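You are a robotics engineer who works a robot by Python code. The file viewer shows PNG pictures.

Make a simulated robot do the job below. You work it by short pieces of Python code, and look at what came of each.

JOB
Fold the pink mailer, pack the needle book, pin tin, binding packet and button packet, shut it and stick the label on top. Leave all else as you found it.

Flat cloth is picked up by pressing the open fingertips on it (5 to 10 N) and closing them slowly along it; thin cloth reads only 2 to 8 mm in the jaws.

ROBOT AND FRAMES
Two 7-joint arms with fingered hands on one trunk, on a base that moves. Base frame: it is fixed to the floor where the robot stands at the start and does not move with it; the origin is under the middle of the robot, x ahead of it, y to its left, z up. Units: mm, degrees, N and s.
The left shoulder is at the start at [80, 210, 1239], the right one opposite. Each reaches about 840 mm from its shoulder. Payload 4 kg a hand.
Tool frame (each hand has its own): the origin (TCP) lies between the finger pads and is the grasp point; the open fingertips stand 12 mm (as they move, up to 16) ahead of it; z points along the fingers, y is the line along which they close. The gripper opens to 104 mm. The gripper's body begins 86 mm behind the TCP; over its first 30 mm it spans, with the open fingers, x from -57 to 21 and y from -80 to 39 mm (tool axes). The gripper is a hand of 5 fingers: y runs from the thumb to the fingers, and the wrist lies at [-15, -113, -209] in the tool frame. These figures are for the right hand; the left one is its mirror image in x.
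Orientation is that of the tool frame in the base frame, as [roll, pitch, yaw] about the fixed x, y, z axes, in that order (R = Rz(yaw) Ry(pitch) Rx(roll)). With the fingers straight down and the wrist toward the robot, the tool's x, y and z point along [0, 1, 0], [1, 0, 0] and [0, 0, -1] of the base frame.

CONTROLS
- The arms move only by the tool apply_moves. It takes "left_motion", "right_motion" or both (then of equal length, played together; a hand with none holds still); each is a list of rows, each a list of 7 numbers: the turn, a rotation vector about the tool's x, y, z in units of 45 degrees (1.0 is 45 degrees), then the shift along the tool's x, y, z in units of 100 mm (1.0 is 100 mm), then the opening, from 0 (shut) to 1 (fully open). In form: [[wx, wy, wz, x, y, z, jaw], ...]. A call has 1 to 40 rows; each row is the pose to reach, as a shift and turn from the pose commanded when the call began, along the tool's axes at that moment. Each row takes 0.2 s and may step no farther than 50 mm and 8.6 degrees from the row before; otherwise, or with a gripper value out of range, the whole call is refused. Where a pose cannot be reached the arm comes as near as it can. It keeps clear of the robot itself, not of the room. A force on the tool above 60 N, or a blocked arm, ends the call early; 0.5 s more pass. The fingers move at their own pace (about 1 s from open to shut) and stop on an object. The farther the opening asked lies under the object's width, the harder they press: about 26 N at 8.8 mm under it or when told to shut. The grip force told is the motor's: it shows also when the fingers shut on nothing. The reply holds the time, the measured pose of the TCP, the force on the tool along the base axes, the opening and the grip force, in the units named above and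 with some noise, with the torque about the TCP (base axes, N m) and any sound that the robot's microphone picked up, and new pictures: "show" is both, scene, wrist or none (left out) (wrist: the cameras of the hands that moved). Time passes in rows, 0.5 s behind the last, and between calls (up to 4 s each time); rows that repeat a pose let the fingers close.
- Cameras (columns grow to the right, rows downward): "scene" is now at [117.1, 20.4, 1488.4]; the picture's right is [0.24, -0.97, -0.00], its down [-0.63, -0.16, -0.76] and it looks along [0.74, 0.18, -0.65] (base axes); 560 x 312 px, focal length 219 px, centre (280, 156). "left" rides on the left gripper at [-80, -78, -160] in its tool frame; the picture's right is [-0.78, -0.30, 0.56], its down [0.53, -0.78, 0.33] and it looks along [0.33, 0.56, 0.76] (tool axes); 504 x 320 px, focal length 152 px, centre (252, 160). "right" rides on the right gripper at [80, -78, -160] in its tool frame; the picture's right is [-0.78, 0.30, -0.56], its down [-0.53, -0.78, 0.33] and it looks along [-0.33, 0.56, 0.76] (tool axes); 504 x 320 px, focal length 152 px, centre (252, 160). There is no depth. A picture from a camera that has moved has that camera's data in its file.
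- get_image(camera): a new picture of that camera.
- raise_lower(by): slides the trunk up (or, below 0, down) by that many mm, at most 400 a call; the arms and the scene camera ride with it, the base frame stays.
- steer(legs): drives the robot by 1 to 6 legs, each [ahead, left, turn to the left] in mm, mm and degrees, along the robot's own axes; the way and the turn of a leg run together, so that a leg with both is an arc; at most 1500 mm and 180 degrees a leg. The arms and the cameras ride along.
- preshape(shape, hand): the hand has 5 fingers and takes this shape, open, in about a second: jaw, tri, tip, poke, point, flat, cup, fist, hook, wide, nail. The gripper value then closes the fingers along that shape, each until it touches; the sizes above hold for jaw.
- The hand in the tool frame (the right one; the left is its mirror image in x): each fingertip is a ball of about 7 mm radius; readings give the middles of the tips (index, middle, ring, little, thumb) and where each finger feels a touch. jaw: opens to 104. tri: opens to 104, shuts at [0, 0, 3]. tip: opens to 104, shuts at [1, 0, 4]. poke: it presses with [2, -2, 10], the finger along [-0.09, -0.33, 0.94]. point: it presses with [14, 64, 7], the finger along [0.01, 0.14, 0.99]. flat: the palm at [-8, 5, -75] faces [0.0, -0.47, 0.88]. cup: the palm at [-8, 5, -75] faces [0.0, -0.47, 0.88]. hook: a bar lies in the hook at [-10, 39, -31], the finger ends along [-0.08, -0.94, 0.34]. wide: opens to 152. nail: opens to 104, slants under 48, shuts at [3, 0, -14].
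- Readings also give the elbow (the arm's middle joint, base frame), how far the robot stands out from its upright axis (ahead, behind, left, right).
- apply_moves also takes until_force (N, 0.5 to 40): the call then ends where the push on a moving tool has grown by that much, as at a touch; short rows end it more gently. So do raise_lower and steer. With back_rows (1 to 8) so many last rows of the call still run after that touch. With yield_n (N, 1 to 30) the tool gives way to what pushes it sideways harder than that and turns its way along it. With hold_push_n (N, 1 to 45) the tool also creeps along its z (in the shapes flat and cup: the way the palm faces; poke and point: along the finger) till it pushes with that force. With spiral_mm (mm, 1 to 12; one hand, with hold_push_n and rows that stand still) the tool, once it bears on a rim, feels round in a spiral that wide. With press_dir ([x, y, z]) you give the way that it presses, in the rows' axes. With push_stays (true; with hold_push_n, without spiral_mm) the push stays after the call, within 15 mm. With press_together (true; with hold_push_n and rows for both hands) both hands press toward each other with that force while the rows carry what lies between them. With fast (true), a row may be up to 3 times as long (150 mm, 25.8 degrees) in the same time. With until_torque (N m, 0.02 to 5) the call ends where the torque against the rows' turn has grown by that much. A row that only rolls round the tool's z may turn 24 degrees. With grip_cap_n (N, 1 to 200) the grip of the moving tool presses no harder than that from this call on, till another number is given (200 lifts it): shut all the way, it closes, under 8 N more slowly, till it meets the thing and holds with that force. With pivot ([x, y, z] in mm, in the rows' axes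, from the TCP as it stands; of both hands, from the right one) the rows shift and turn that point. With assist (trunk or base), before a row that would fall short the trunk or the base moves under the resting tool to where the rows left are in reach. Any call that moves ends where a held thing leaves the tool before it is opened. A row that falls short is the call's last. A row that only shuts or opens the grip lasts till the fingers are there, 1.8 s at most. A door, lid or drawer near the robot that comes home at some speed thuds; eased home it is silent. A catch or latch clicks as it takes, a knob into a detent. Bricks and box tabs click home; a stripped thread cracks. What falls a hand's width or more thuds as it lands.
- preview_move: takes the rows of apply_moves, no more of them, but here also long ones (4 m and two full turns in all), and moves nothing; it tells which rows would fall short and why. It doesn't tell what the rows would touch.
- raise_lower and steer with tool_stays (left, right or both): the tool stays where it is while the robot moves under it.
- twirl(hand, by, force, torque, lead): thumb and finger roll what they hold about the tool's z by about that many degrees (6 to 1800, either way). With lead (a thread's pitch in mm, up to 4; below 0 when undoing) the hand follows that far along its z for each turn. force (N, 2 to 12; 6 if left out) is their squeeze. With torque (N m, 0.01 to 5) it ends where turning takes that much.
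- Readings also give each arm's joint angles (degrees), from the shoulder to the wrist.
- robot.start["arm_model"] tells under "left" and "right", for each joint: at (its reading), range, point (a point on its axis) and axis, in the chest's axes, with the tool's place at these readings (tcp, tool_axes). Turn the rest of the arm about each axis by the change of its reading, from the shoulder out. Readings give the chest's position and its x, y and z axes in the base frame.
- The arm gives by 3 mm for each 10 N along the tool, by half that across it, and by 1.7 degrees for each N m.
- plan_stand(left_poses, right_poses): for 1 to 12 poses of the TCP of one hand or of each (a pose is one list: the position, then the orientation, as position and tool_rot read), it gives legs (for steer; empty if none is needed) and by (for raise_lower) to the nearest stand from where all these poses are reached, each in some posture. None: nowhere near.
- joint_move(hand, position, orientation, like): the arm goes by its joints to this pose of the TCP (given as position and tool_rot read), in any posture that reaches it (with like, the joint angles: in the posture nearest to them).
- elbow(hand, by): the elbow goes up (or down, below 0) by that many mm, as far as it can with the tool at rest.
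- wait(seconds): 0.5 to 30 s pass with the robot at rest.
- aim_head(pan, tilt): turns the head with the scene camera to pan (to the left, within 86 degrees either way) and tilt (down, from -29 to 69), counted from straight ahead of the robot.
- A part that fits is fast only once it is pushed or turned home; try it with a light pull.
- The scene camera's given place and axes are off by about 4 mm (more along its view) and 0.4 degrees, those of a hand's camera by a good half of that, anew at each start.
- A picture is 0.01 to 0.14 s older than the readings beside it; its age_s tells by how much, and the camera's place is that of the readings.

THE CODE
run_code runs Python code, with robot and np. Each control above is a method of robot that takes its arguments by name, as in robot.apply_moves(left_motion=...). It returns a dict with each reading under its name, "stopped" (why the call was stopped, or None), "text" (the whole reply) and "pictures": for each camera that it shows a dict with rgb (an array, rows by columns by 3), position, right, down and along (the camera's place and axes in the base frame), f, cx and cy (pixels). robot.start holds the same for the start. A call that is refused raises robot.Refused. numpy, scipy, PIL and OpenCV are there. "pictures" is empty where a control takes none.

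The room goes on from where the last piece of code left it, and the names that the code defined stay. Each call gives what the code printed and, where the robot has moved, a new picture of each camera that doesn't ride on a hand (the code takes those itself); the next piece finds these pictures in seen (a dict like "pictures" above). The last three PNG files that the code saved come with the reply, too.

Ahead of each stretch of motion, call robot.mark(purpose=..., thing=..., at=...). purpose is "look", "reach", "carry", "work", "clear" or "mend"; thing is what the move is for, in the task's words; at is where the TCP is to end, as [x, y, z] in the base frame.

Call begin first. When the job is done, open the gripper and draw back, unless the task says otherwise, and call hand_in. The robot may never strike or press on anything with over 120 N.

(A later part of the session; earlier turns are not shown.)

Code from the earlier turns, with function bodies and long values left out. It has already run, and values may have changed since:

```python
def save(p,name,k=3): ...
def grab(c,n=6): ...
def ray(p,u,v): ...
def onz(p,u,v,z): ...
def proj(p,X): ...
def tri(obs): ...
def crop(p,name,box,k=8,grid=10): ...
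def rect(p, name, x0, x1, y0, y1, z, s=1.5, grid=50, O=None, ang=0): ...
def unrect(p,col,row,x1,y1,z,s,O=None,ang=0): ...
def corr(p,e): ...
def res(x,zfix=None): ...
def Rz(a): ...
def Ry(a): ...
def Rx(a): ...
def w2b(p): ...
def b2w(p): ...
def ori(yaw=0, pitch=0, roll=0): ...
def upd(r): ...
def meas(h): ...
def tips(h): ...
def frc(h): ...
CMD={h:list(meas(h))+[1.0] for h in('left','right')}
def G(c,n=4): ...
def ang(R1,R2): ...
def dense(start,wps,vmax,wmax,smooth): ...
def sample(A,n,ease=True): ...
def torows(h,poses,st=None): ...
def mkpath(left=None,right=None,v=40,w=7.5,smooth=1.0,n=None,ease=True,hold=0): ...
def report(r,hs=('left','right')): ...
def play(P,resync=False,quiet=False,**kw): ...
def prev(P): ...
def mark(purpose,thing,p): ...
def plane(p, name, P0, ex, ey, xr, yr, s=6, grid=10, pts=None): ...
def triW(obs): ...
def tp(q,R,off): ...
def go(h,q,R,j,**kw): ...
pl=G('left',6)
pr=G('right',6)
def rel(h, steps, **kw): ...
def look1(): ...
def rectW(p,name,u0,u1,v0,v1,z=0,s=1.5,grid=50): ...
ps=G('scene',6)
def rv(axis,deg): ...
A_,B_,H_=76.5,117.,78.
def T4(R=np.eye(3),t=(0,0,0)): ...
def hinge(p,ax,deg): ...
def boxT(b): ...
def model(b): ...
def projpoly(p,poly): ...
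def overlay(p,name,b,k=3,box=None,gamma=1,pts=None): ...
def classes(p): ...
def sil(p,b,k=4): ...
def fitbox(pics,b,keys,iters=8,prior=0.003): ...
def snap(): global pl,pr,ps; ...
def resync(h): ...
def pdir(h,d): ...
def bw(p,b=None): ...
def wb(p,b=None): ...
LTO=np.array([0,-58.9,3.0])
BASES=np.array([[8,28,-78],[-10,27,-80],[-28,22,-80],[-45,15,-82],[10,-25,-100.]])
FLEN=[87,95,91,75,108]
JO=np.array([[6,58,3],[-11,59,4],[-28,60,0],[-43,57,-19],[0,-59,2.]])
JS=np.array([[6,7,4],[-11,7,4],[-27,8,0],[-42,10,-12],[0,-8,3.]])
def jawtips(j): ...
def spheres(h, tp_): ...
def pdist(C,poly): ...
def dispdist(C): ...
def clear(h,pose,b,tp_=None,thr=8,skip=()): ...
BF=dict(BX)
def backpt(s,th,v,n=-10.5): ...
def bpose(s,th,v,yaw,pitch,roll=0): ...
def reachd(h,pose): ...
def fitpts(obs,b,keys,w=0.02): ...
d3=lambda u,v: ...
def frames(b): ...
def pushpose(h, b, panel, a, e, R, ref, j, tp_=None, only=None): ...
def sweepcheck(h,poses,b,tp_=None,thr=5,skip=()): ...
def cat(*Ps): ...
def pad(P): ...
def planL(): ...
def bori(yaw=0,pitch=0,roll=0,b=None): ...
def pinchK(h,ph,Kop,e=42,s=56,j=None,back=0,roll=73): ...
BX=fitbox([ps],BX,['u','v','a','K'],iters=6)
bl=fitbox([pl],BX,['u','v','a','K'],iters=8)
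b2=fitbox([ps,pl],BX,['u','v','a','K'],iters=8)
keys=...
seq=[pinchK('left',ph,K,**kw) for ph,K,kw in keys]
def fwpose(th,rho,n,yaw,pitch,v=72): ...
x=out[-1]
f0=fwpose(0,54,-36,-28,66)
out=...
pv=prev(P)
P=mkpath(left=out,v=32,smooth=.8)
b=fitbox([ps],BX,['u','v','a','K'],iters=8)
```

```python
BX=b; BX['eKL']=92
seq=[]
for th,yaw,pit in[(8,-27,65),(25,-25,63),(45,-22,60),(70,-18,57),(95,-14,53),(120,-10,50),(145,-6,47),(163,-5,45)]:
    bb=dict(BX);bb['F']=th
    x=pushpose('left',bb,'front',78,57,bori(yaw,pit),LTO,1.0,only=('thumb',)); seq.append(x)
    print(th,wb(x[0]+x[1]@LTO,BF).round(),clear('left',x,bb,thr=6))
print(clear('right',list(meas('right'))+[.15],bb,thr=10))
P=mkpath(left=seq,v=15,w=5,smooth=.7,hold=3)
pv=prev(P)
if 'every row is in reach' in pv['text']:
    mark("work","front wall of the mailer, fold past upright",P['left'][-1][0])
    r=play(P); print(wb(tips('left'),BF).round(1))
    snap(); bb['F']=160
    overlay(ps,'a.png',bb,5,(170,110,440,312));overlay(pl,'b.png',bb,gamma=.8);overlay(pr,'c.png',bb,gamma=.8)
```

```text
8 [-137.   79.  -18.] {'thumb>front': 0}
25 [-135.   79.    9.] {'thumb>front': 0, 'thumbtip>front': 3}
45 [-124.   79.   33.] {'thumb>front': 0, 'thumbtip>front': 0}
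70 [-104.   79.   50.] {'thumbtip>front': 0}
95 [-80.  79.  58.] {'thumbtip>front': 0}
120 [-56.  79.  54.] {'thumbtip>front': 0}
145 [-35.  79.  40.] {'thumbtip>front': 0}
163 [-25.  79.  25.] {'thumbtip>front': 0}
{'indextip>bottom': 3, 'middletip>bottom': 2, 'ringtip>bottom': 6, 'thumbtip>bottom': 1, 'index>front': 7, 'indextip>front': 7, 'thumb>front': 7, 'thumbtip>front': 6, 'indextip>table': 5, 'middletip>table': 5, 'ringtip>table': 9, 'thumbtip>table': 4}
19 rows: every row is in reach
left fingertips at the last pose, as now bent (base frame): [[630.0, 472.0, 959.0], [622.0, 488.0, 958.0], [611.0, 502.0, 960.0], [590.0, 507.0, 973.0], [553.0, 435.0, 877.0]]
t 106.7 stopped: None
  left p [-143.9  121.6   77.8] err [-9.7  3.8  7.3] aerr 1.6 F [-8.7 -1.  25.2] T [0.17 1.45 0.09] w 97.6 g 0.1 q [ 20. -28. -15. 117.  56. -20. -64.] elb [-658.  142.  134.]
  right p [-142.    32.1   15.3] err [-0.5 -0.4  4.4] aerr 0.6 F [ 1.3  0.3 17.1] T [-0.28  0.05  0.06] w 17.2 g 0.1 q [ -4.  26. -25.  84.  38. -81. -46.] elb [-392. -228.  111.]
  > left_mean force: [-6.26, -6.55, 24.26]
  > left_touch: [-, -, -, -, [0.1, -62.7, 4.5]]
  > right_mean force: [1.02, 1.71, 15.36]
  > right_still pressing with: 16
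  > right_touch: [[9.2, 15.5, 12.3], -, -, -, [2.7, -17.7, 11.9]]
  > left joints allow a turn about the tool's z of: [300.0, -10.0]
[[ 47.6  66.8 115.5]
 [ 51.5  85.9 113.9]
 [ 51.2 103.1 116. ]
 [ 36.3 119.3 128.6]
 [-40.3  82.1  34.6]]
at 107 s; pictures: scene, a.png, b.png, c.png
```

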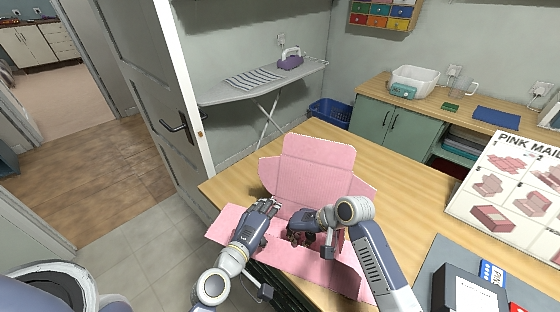

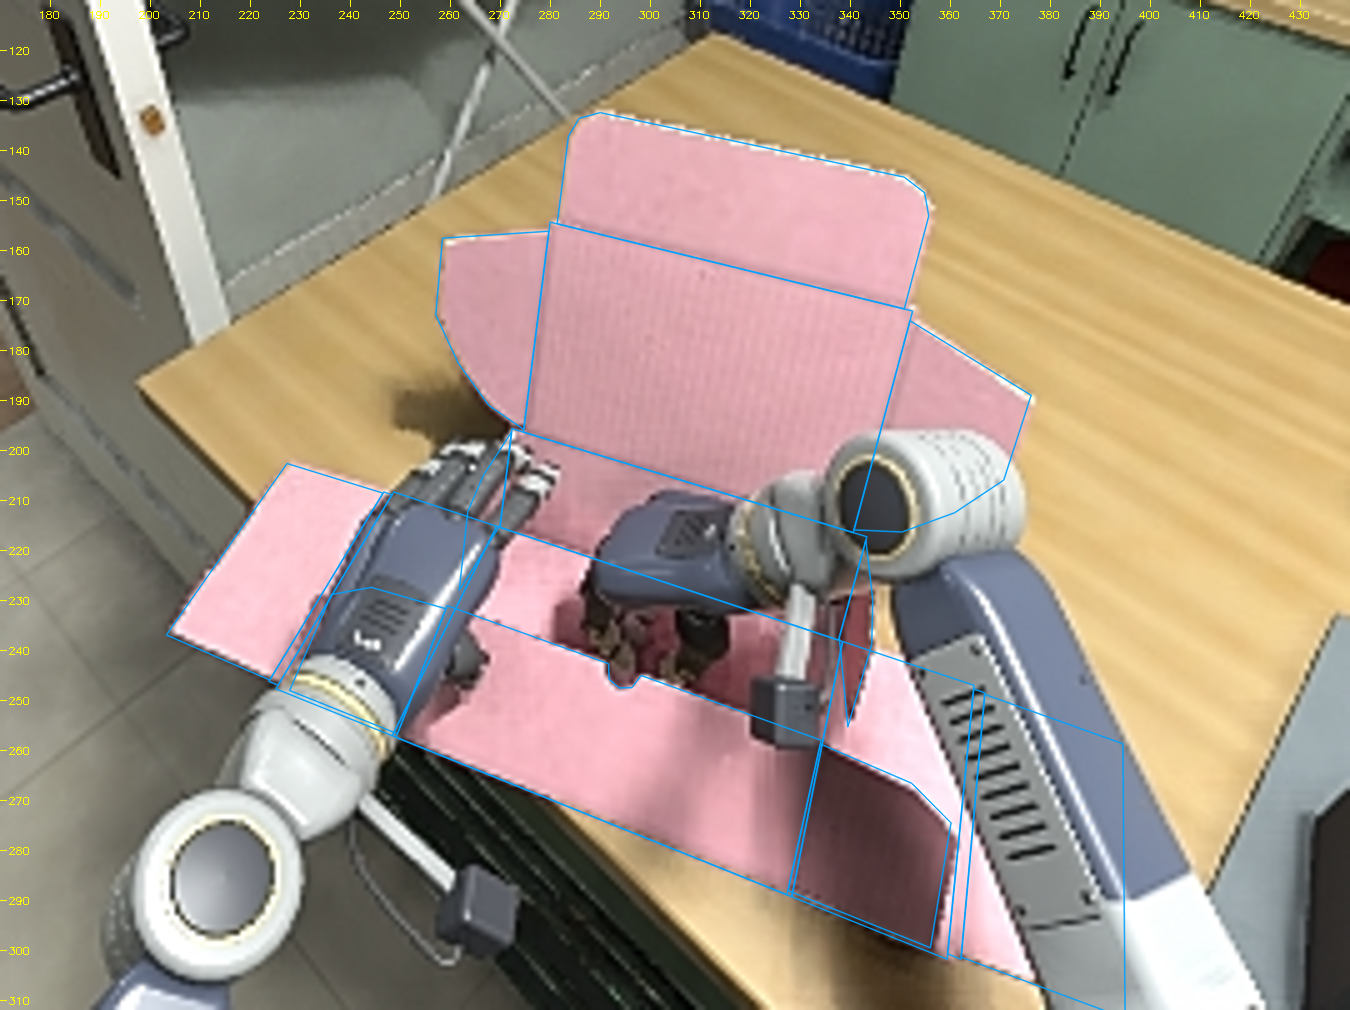

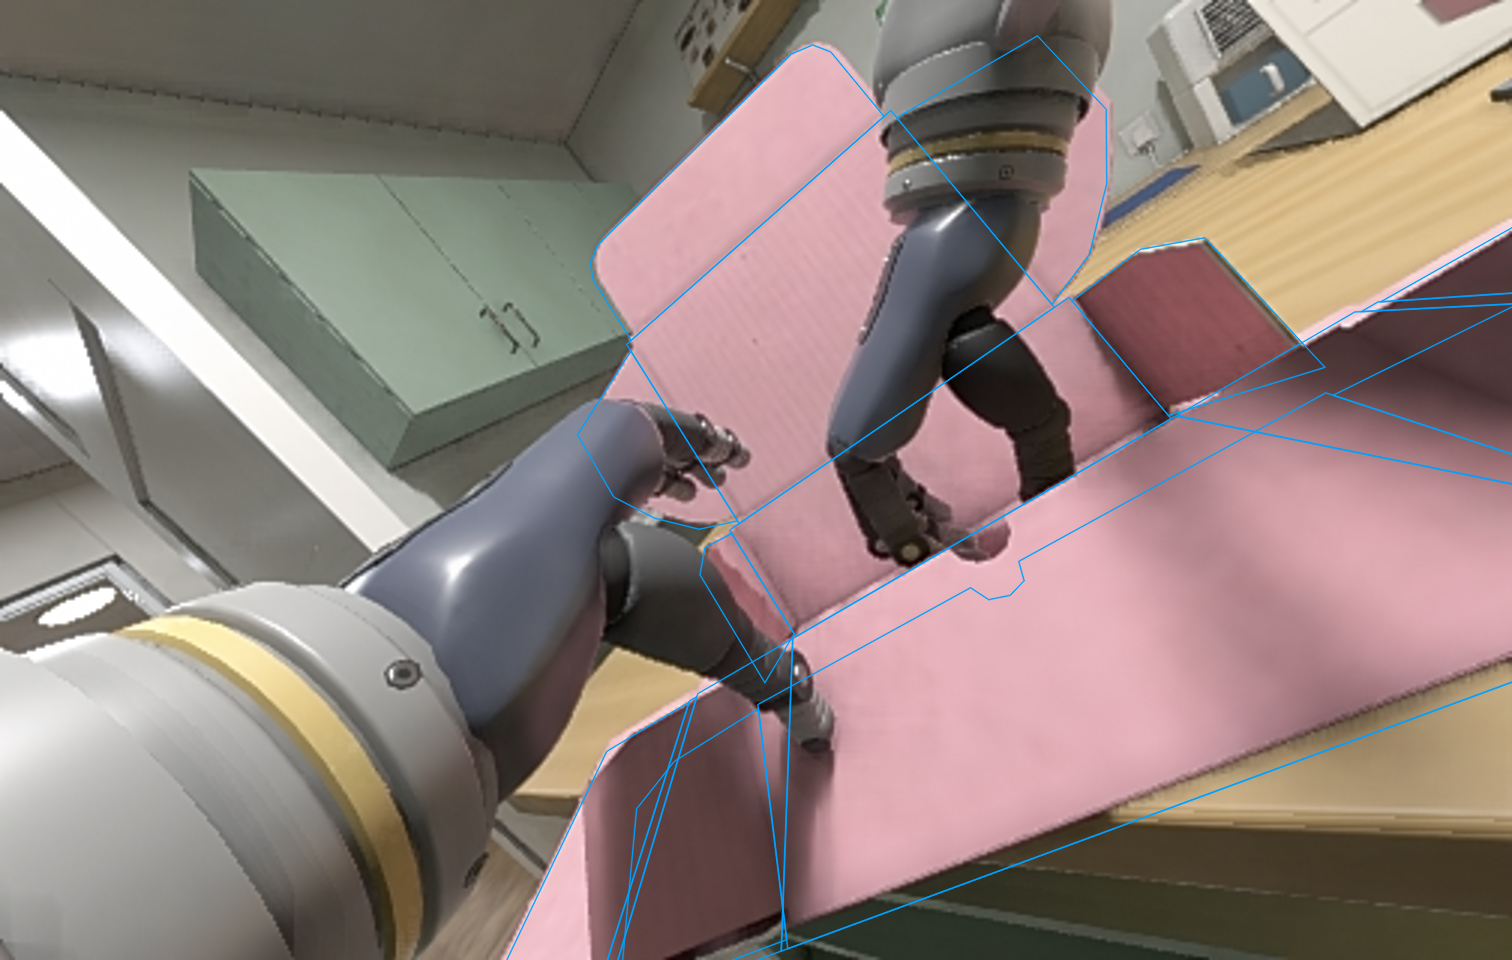

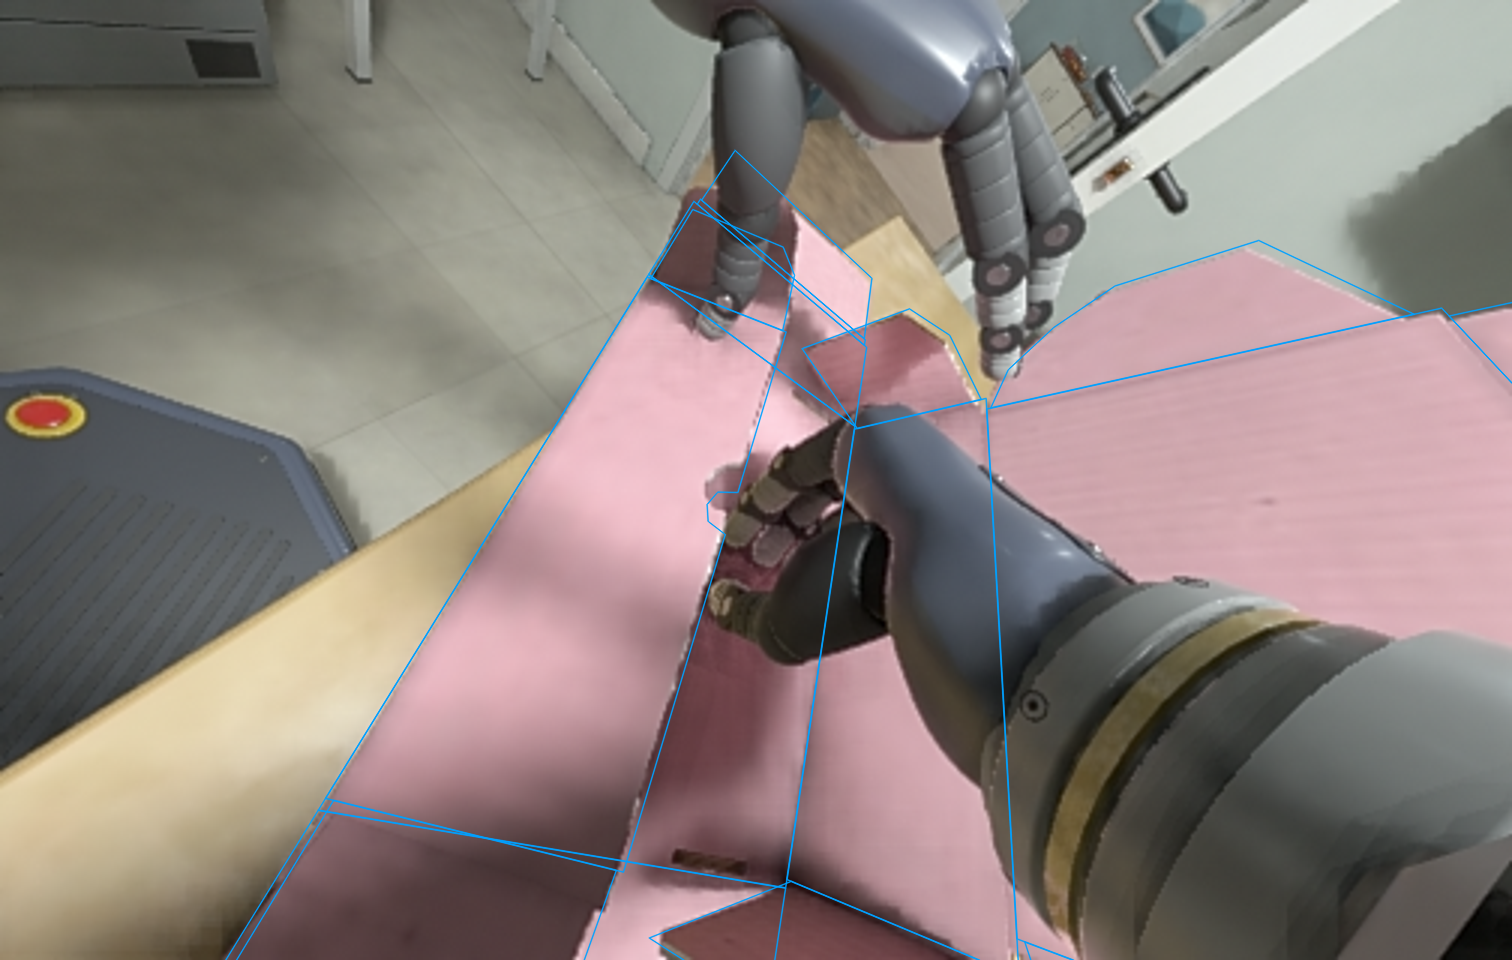

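```python
back=[]
for th,yaw,pit in[(145,-5,46),(120,-6,47),(95,-6,47),(70,-6,45)]:
    bb=dict(BX);bb['F']=th
    back.append(pushpose('left',bb,'front',79,54,bori(yaw,pit),LTO,1.0,only=('thumb',)))
Rq=bori(-3,30)
back.append((tp(bw([-165,112,48],BF),Rq,LTO),Rq,1.0))
P=mkpath(left=back,v=22,w=6,smooth=.7)
bb['F']=88; sweepcheck('left',P['left'][5:],bb)
mark("clear","front wall of the mailer",P['left'][-1][0])
r=play(P); print(wb(tips('left'),BF).round(1))
snap(); bb['F']=85
overlay(ps,'a.png',bb,5,(170,110,440,312));overlay(pl,'b.png',bb,gamma=.8);overlay(pr,'c.png',bb,gamma=.8);
```

```text
left 4 rows; near: {}
t 109.4 stopped: None
  left p [-260.8  164.9   81.6] err [-1.1 -1.7  0.1] aerr 0.5 F [-0.3 -0.2  0.7] T [-0.03 -0.03 -0.05] w 97.2 g 0.0 q [ 16. -51.   2. 135.  56. -32. -62.] elb [-743.  121.  217.]
  right p [-141.    32.7   17. ] err [0.5 0.2 6.1] aerr 0.2 F [ 0.6  0.2 16.4] T [-0.35  0.12  0.06] w 15.3 g 0.3 q [ -4.  26. -25.  84.  38. -82. -45.] elb [-389. -230.  112.]
  > right_still pressing with: 16
  > right_touch: [-, -, -, -, [4.2, -19.2, 12.8]]
  > left joints allow a turn about the tool's z of: [90.0, 0.0]
[[ -65.4   96.5  107.9]
 [ -62.3  115.6  105.9]
 [ -62.4  132.7  108.4]
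 [ -74.3  148.4  124.6]
 [-167.9  109.6   49.1]]
at 111 s; pictures: scene, a.png, b.png, c.png
```

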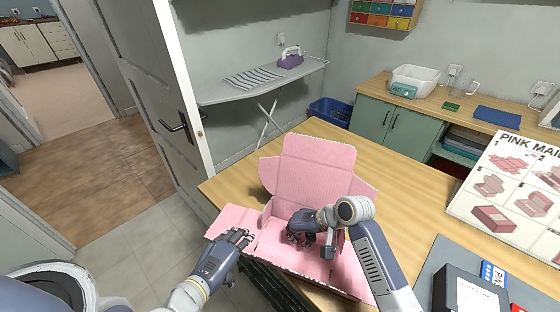

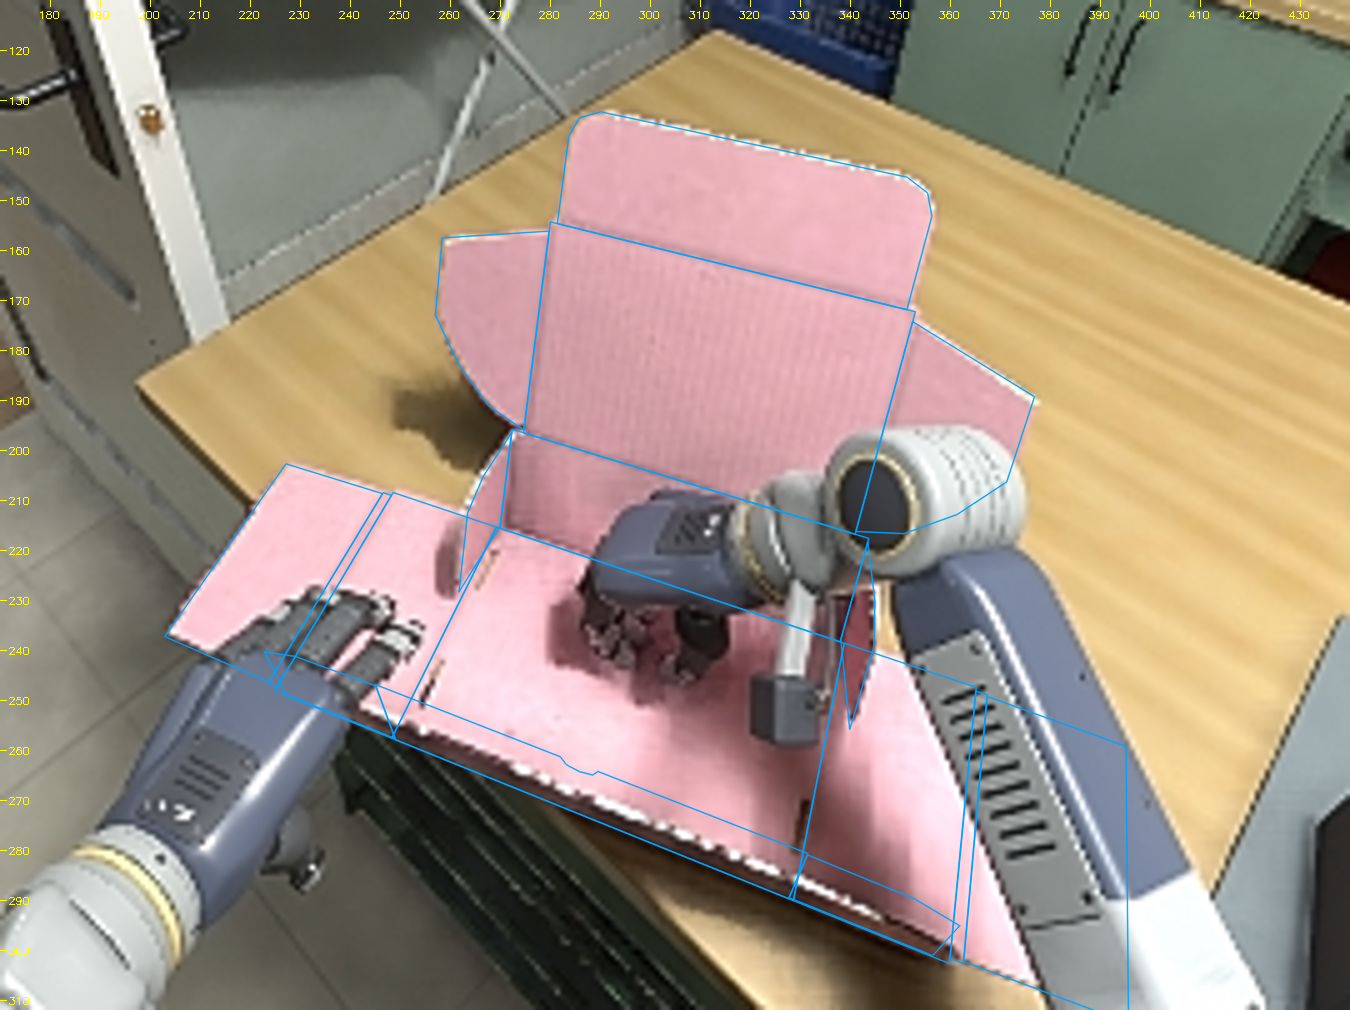

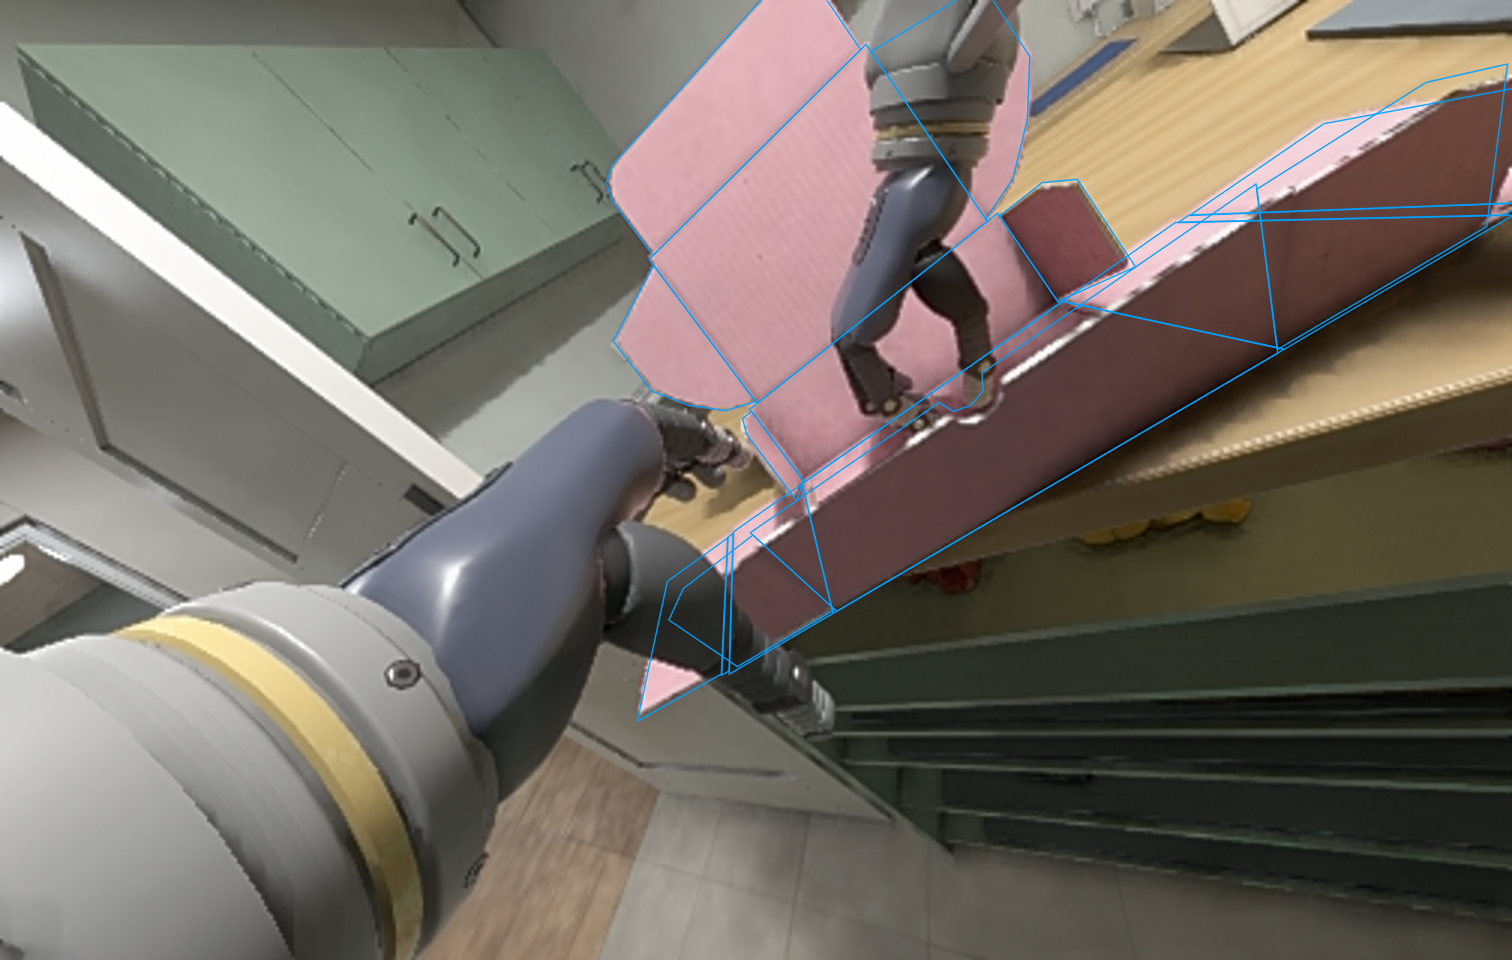

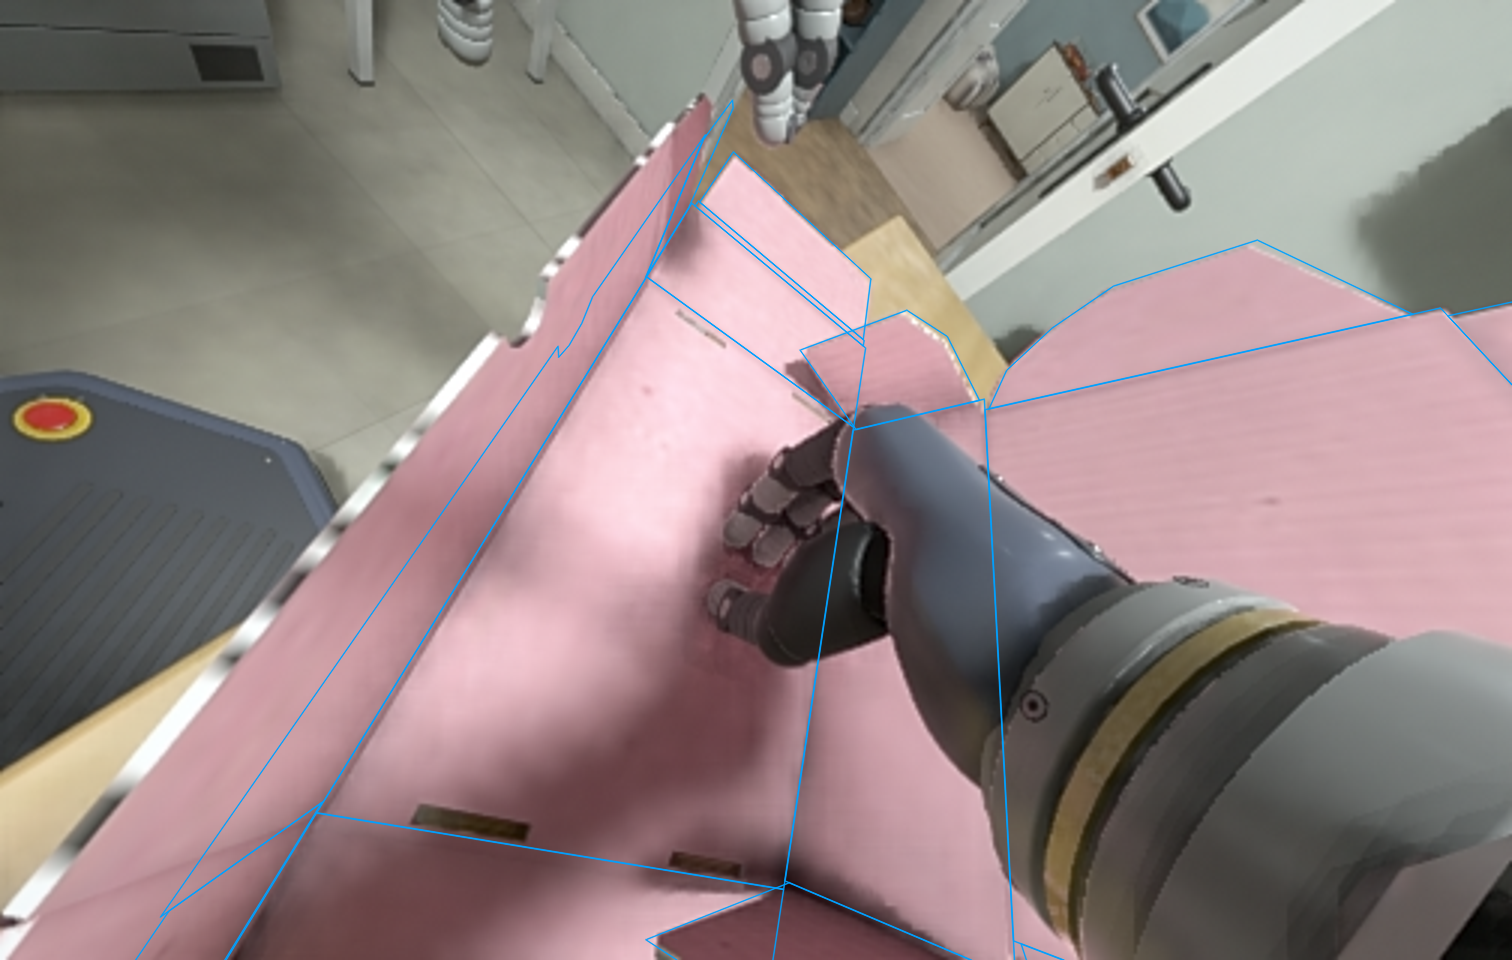

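```python
import inspect
snap()
print(BX)
print(BF)
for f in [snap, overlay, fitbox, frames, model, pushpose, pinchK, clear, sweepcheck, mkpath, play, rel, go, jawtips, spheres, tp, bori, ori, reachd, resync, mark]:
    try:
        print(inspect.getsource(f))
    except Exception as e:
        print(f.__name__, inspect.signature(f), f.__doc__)
```

```text
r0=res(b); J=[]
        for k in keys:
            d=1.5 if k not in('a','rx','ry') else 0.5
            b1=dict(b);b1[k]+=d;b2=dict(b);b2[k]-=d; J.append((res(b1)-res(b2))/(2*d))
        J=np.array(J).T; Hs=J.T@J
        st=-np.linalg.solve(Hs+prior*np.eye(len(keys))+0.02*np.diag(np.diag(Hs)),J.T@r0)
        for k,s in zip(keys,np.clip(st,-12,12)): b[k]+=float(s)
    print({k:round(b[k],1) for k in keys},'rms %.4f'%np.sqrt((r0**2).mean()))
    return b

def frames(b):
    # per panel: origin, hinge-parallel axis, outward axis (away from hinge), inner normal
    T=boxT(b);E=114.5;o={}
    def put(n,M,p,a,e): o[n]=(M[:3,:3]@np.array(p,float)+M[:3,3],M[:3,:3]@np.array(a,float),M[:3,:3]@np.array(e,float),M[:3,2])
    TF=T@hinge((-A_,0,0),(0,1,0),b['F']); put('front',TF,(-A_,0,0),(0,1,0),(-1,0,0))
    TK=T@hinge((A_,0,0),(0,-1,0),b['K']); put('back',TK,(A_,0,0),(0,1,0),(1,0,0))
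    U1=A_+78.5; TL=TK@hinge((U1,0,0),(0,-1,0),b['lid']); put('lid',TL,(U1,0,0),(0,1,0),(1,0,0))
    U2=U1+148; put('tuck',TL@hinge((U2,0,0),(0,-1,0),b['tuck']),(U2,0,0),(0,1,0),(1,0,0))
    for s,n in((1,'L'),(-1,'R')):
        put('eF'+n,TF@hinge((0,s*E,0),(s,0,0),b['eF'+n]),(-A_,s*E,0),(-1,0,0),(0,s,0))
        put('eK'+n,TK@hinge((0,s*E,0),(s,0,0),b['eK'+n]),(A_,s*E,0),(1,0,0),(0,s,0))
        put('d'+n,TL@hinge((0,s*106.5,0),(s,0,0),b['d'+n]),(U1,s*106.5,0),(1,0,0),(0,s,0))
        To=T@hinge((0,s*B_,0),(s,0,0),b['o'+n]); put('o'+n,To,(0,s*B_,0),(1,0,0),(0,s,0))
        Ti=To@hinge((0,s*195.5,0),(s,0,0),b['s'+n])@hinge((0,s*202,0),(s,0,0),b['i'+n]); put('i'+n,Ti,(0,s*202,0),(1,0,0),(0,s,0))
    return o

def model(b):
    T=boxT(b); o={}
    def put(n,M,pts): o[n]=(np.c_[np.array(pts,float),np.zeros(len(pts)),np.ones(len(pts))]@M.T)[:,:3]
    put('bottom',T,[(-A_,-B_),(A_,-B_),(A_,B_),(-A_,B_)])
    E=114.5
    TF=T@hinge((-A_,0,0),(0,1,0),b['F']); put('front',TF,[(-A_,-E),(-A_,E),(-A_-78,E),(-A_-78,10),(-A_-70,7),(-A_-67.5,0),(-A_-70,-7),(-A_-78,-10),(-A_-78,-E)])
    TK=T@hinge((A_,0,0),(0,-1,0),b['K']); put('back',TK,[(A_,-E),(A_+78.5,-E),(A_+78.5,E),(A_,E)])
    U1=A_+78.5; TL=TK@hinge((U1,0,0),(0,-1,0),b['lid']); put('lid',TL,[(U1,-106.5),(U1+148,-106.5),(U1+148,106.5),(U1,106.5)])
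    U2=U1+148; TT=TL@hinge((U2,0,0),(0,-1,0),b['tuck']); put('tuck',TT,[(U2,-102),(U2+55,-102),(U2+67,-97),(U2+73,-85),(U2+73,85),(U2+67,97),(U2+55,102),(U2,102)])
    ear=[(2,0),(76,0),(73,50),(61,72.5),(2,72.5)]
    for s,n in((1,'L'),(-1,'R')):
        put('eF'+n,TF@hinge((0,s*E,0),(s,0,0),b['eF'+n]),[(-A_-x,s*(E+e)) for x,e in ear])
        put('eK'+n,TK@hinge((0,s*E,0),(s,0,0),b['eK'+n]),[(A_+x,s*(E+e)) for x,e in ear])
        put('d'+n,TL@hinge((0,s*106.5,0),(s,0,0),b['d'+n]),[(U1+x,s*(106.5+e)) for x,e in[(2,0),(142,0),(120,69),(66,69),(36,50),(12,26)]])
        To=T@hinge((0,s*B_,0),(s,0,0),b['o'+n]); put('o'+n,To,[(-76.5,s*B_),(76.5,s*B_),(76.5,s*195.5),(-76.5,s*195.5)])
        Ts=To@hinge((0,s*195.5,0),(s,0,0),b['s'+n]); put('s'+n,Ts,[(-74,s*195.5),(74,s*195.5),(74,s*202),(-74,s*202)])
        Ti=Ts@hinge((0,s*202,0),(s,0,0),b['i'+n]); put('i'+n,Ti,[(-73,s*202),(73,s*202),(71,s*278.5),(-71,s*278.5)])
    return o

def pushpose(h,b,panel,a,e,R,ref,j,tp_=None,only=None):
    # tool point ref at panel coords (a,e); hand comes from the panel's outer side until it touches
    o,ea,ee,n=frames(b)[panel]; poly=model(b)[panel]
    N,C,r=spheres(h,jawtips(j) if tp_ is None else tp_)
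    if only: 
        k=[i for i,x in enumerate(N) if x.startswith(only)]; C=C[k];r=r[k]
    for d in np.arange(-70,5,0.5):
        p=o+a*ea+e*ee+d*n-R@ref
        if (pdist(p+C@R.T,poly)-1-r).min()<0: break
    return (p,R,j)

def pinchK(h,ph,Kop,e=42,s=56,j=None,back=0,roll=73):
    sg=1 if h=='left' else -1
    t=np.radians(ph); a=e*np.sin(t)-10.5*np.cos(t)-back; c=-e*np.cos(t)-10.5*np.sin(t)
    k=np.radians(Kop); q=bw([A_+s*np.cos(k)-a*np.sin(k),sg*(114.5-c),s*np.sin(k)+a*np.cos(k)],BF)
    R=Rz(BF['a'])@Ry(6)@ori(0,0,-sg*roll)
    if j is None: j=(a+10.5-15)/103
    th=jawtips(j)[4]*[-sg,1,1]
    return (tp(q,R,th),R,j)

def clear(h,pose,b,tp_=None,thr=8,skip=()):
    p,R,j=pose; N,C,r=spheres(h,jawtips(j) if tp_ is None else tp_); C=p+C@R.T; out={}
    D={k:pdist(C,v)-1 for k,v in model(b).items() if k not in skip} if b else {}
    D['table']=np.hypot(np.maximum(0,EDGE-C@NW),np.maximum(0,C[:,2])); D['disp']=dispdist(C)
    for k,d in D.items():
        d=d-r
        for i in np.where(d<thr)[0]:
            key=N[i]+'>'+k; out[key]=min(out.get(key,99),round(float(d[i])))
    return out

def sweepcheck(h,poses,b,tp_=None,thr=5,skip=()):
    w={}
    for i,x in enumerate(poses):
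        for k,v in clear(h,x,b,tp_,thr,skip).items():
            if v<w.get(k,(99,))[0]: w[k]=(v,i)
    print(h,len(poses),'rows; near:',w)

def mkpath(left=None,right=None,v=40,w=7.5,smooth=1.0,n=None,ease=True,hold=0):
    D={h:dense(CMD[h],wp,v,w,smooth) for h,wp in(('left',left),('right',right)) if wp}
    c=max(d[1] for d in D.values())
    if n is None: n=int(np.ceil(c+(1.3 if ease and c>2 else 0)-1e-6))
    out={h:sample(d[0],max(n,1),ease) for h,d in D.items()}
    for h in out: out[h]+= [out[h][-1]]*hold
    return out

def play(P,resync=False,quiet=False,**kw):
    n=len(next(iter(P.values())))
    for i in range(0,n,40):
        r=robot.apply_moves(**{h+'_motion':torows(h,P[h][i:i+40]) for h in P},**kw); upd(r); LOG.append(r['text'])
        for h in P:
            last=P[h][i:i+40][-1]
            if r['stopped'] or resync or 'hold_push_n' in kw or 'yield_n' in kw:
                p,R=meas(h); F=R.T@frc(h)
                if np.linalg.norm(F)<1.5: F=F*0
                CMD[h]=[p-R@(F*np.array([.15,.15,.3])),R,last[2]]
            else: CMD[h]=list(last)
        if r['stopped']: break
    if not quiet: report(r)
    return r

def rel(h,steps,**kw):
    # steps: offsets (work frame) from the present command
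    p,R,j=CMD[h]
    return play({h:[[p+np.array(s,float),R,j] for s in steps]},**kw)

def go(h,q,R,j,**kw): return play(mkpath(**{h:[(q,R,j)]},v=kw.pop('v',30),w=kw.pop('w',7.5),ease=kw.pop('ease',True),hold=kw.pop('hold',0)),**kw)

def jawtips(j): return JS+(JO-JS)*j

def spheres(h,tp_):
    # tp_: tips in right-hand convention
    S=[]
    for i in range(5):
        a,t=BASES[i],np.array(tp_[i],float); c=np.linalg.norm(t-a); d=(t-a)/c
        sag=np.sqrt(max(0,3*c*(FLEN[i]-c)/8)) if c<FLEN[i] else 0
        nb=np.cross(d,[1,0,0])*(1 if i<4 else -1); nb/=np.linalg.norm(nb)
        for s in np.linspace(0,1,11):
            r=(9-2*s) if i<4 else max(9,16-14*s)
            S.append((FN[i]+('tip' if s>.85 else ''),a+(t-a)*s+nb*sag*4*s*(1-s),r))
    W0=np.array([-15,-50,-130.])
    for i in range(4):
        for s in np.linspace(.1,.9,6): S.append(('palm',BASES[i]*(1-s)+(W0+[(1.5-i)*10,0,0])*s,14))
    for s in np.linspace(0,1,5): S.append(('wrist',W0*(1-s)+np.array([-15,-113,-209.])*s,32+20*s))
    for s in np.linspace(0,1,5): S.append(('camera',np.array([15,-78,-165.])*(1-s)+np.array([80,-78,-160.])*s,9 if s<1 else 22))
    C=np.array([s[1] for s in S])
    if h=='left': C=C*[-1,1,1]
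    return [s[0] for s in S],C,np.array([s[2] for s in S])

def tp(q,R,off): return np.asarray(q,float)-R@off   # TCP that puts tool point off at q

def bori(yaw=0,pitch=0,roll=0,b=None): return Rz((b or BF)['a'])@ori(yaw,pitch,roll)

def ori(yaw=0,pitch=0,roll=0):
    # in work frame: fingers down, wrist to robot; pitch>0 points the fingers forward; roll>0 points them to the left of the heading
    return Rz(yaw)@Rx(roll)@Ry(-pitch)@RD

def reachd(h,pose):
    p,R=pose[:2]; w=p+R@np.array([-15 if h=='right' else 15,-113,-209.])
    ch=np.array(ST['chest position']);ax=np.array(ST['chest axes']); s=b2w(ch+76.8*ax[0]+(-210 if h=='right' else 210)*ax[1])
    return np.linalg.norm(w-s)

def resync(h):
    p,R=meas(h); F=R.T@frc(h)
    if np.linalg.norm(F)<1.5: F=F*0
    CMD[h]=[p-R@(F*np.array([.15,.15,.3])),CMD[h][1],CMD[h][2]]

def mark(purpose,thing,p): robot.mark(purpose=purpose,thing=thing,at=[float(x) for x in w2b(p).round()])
at 115 s; pictures: none, as the robot has not moved
```

```python
snap()
print(BX); print(BF)
print(JS,JO,BASES,FLEN)
```

```text
{'u': -157.527163942623, 'v': 45.54044645068439, 'a': -6.723767442876721, 'z': 1.5, 'rx': 0, 'ry': 0, 'F': 0.0, 'K': 70.15492835590793, 'lid': 0, 'tuck': 0.0, 'eFL': 0.0, 'eFR': 0.0, 'eKL': 92, 'eKR': 80, 'dL': 0.0, 'dR': 6, 'oL': 0.0, 'oR': 0, 'sL': 0.0, 'sR': 0.0, 'iL': 0.0, 'iR': 0.0}
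{'u': -157.7, 'v': 44.5, 'a': -6.7, 'z': 1.5, 'rx': 0, 'ry': 0, 'F': 0.0, 'K': 0, 'lid': 0, 'tuck': 0.0, 'eFL': 0.0, 'eFR': 0.0, 'eKL': 0.0, 'eKR': 0.0, 'dL': 0.0, 'dR': 6, 'oL': 0.0, 'oR': 0, 'sL': 0.0, 'sR': 0.0, 'iL': 0.0, 'iR': 0.0}
[[  6.   7.   4.]
 [-11.   7.   4.]
 [-27.   8.   0.]
 [-42.  10. -12.]
 [  0.  -8.   3.]] [[  6.  58.   3.]
 [-11.  59.   4.]
 [-28.  60.   0.]
 [-43.  57. -19.]
 [  0. -59.   2.]] [[   8.   28.  -78.]
 [ -10.   27.  -80.]
 [ -28.   22.  -80.]
 [ -45.   15.  -82.]
 [  10.  -25. -100.]] [87, 95, 91, 75, 108]
at 119 s; pictures: none, as the robot has not moved
```

```python
BX['F']=72
BX=fitbox([ps],BX,['F','eFL','eFR'],4)
overlay(ps,'a.png',BX,5,(130,70,430,290))
overlay(pl,'b.png',BX,3)
overlay(pr,'c.png',BX,3)
```

```text
{'F': 73.4, 'eFL': 0.6, 'eFR': 9.1} rms 0.0811
at 119 s; pictures: a.png, b.png, c.png
```

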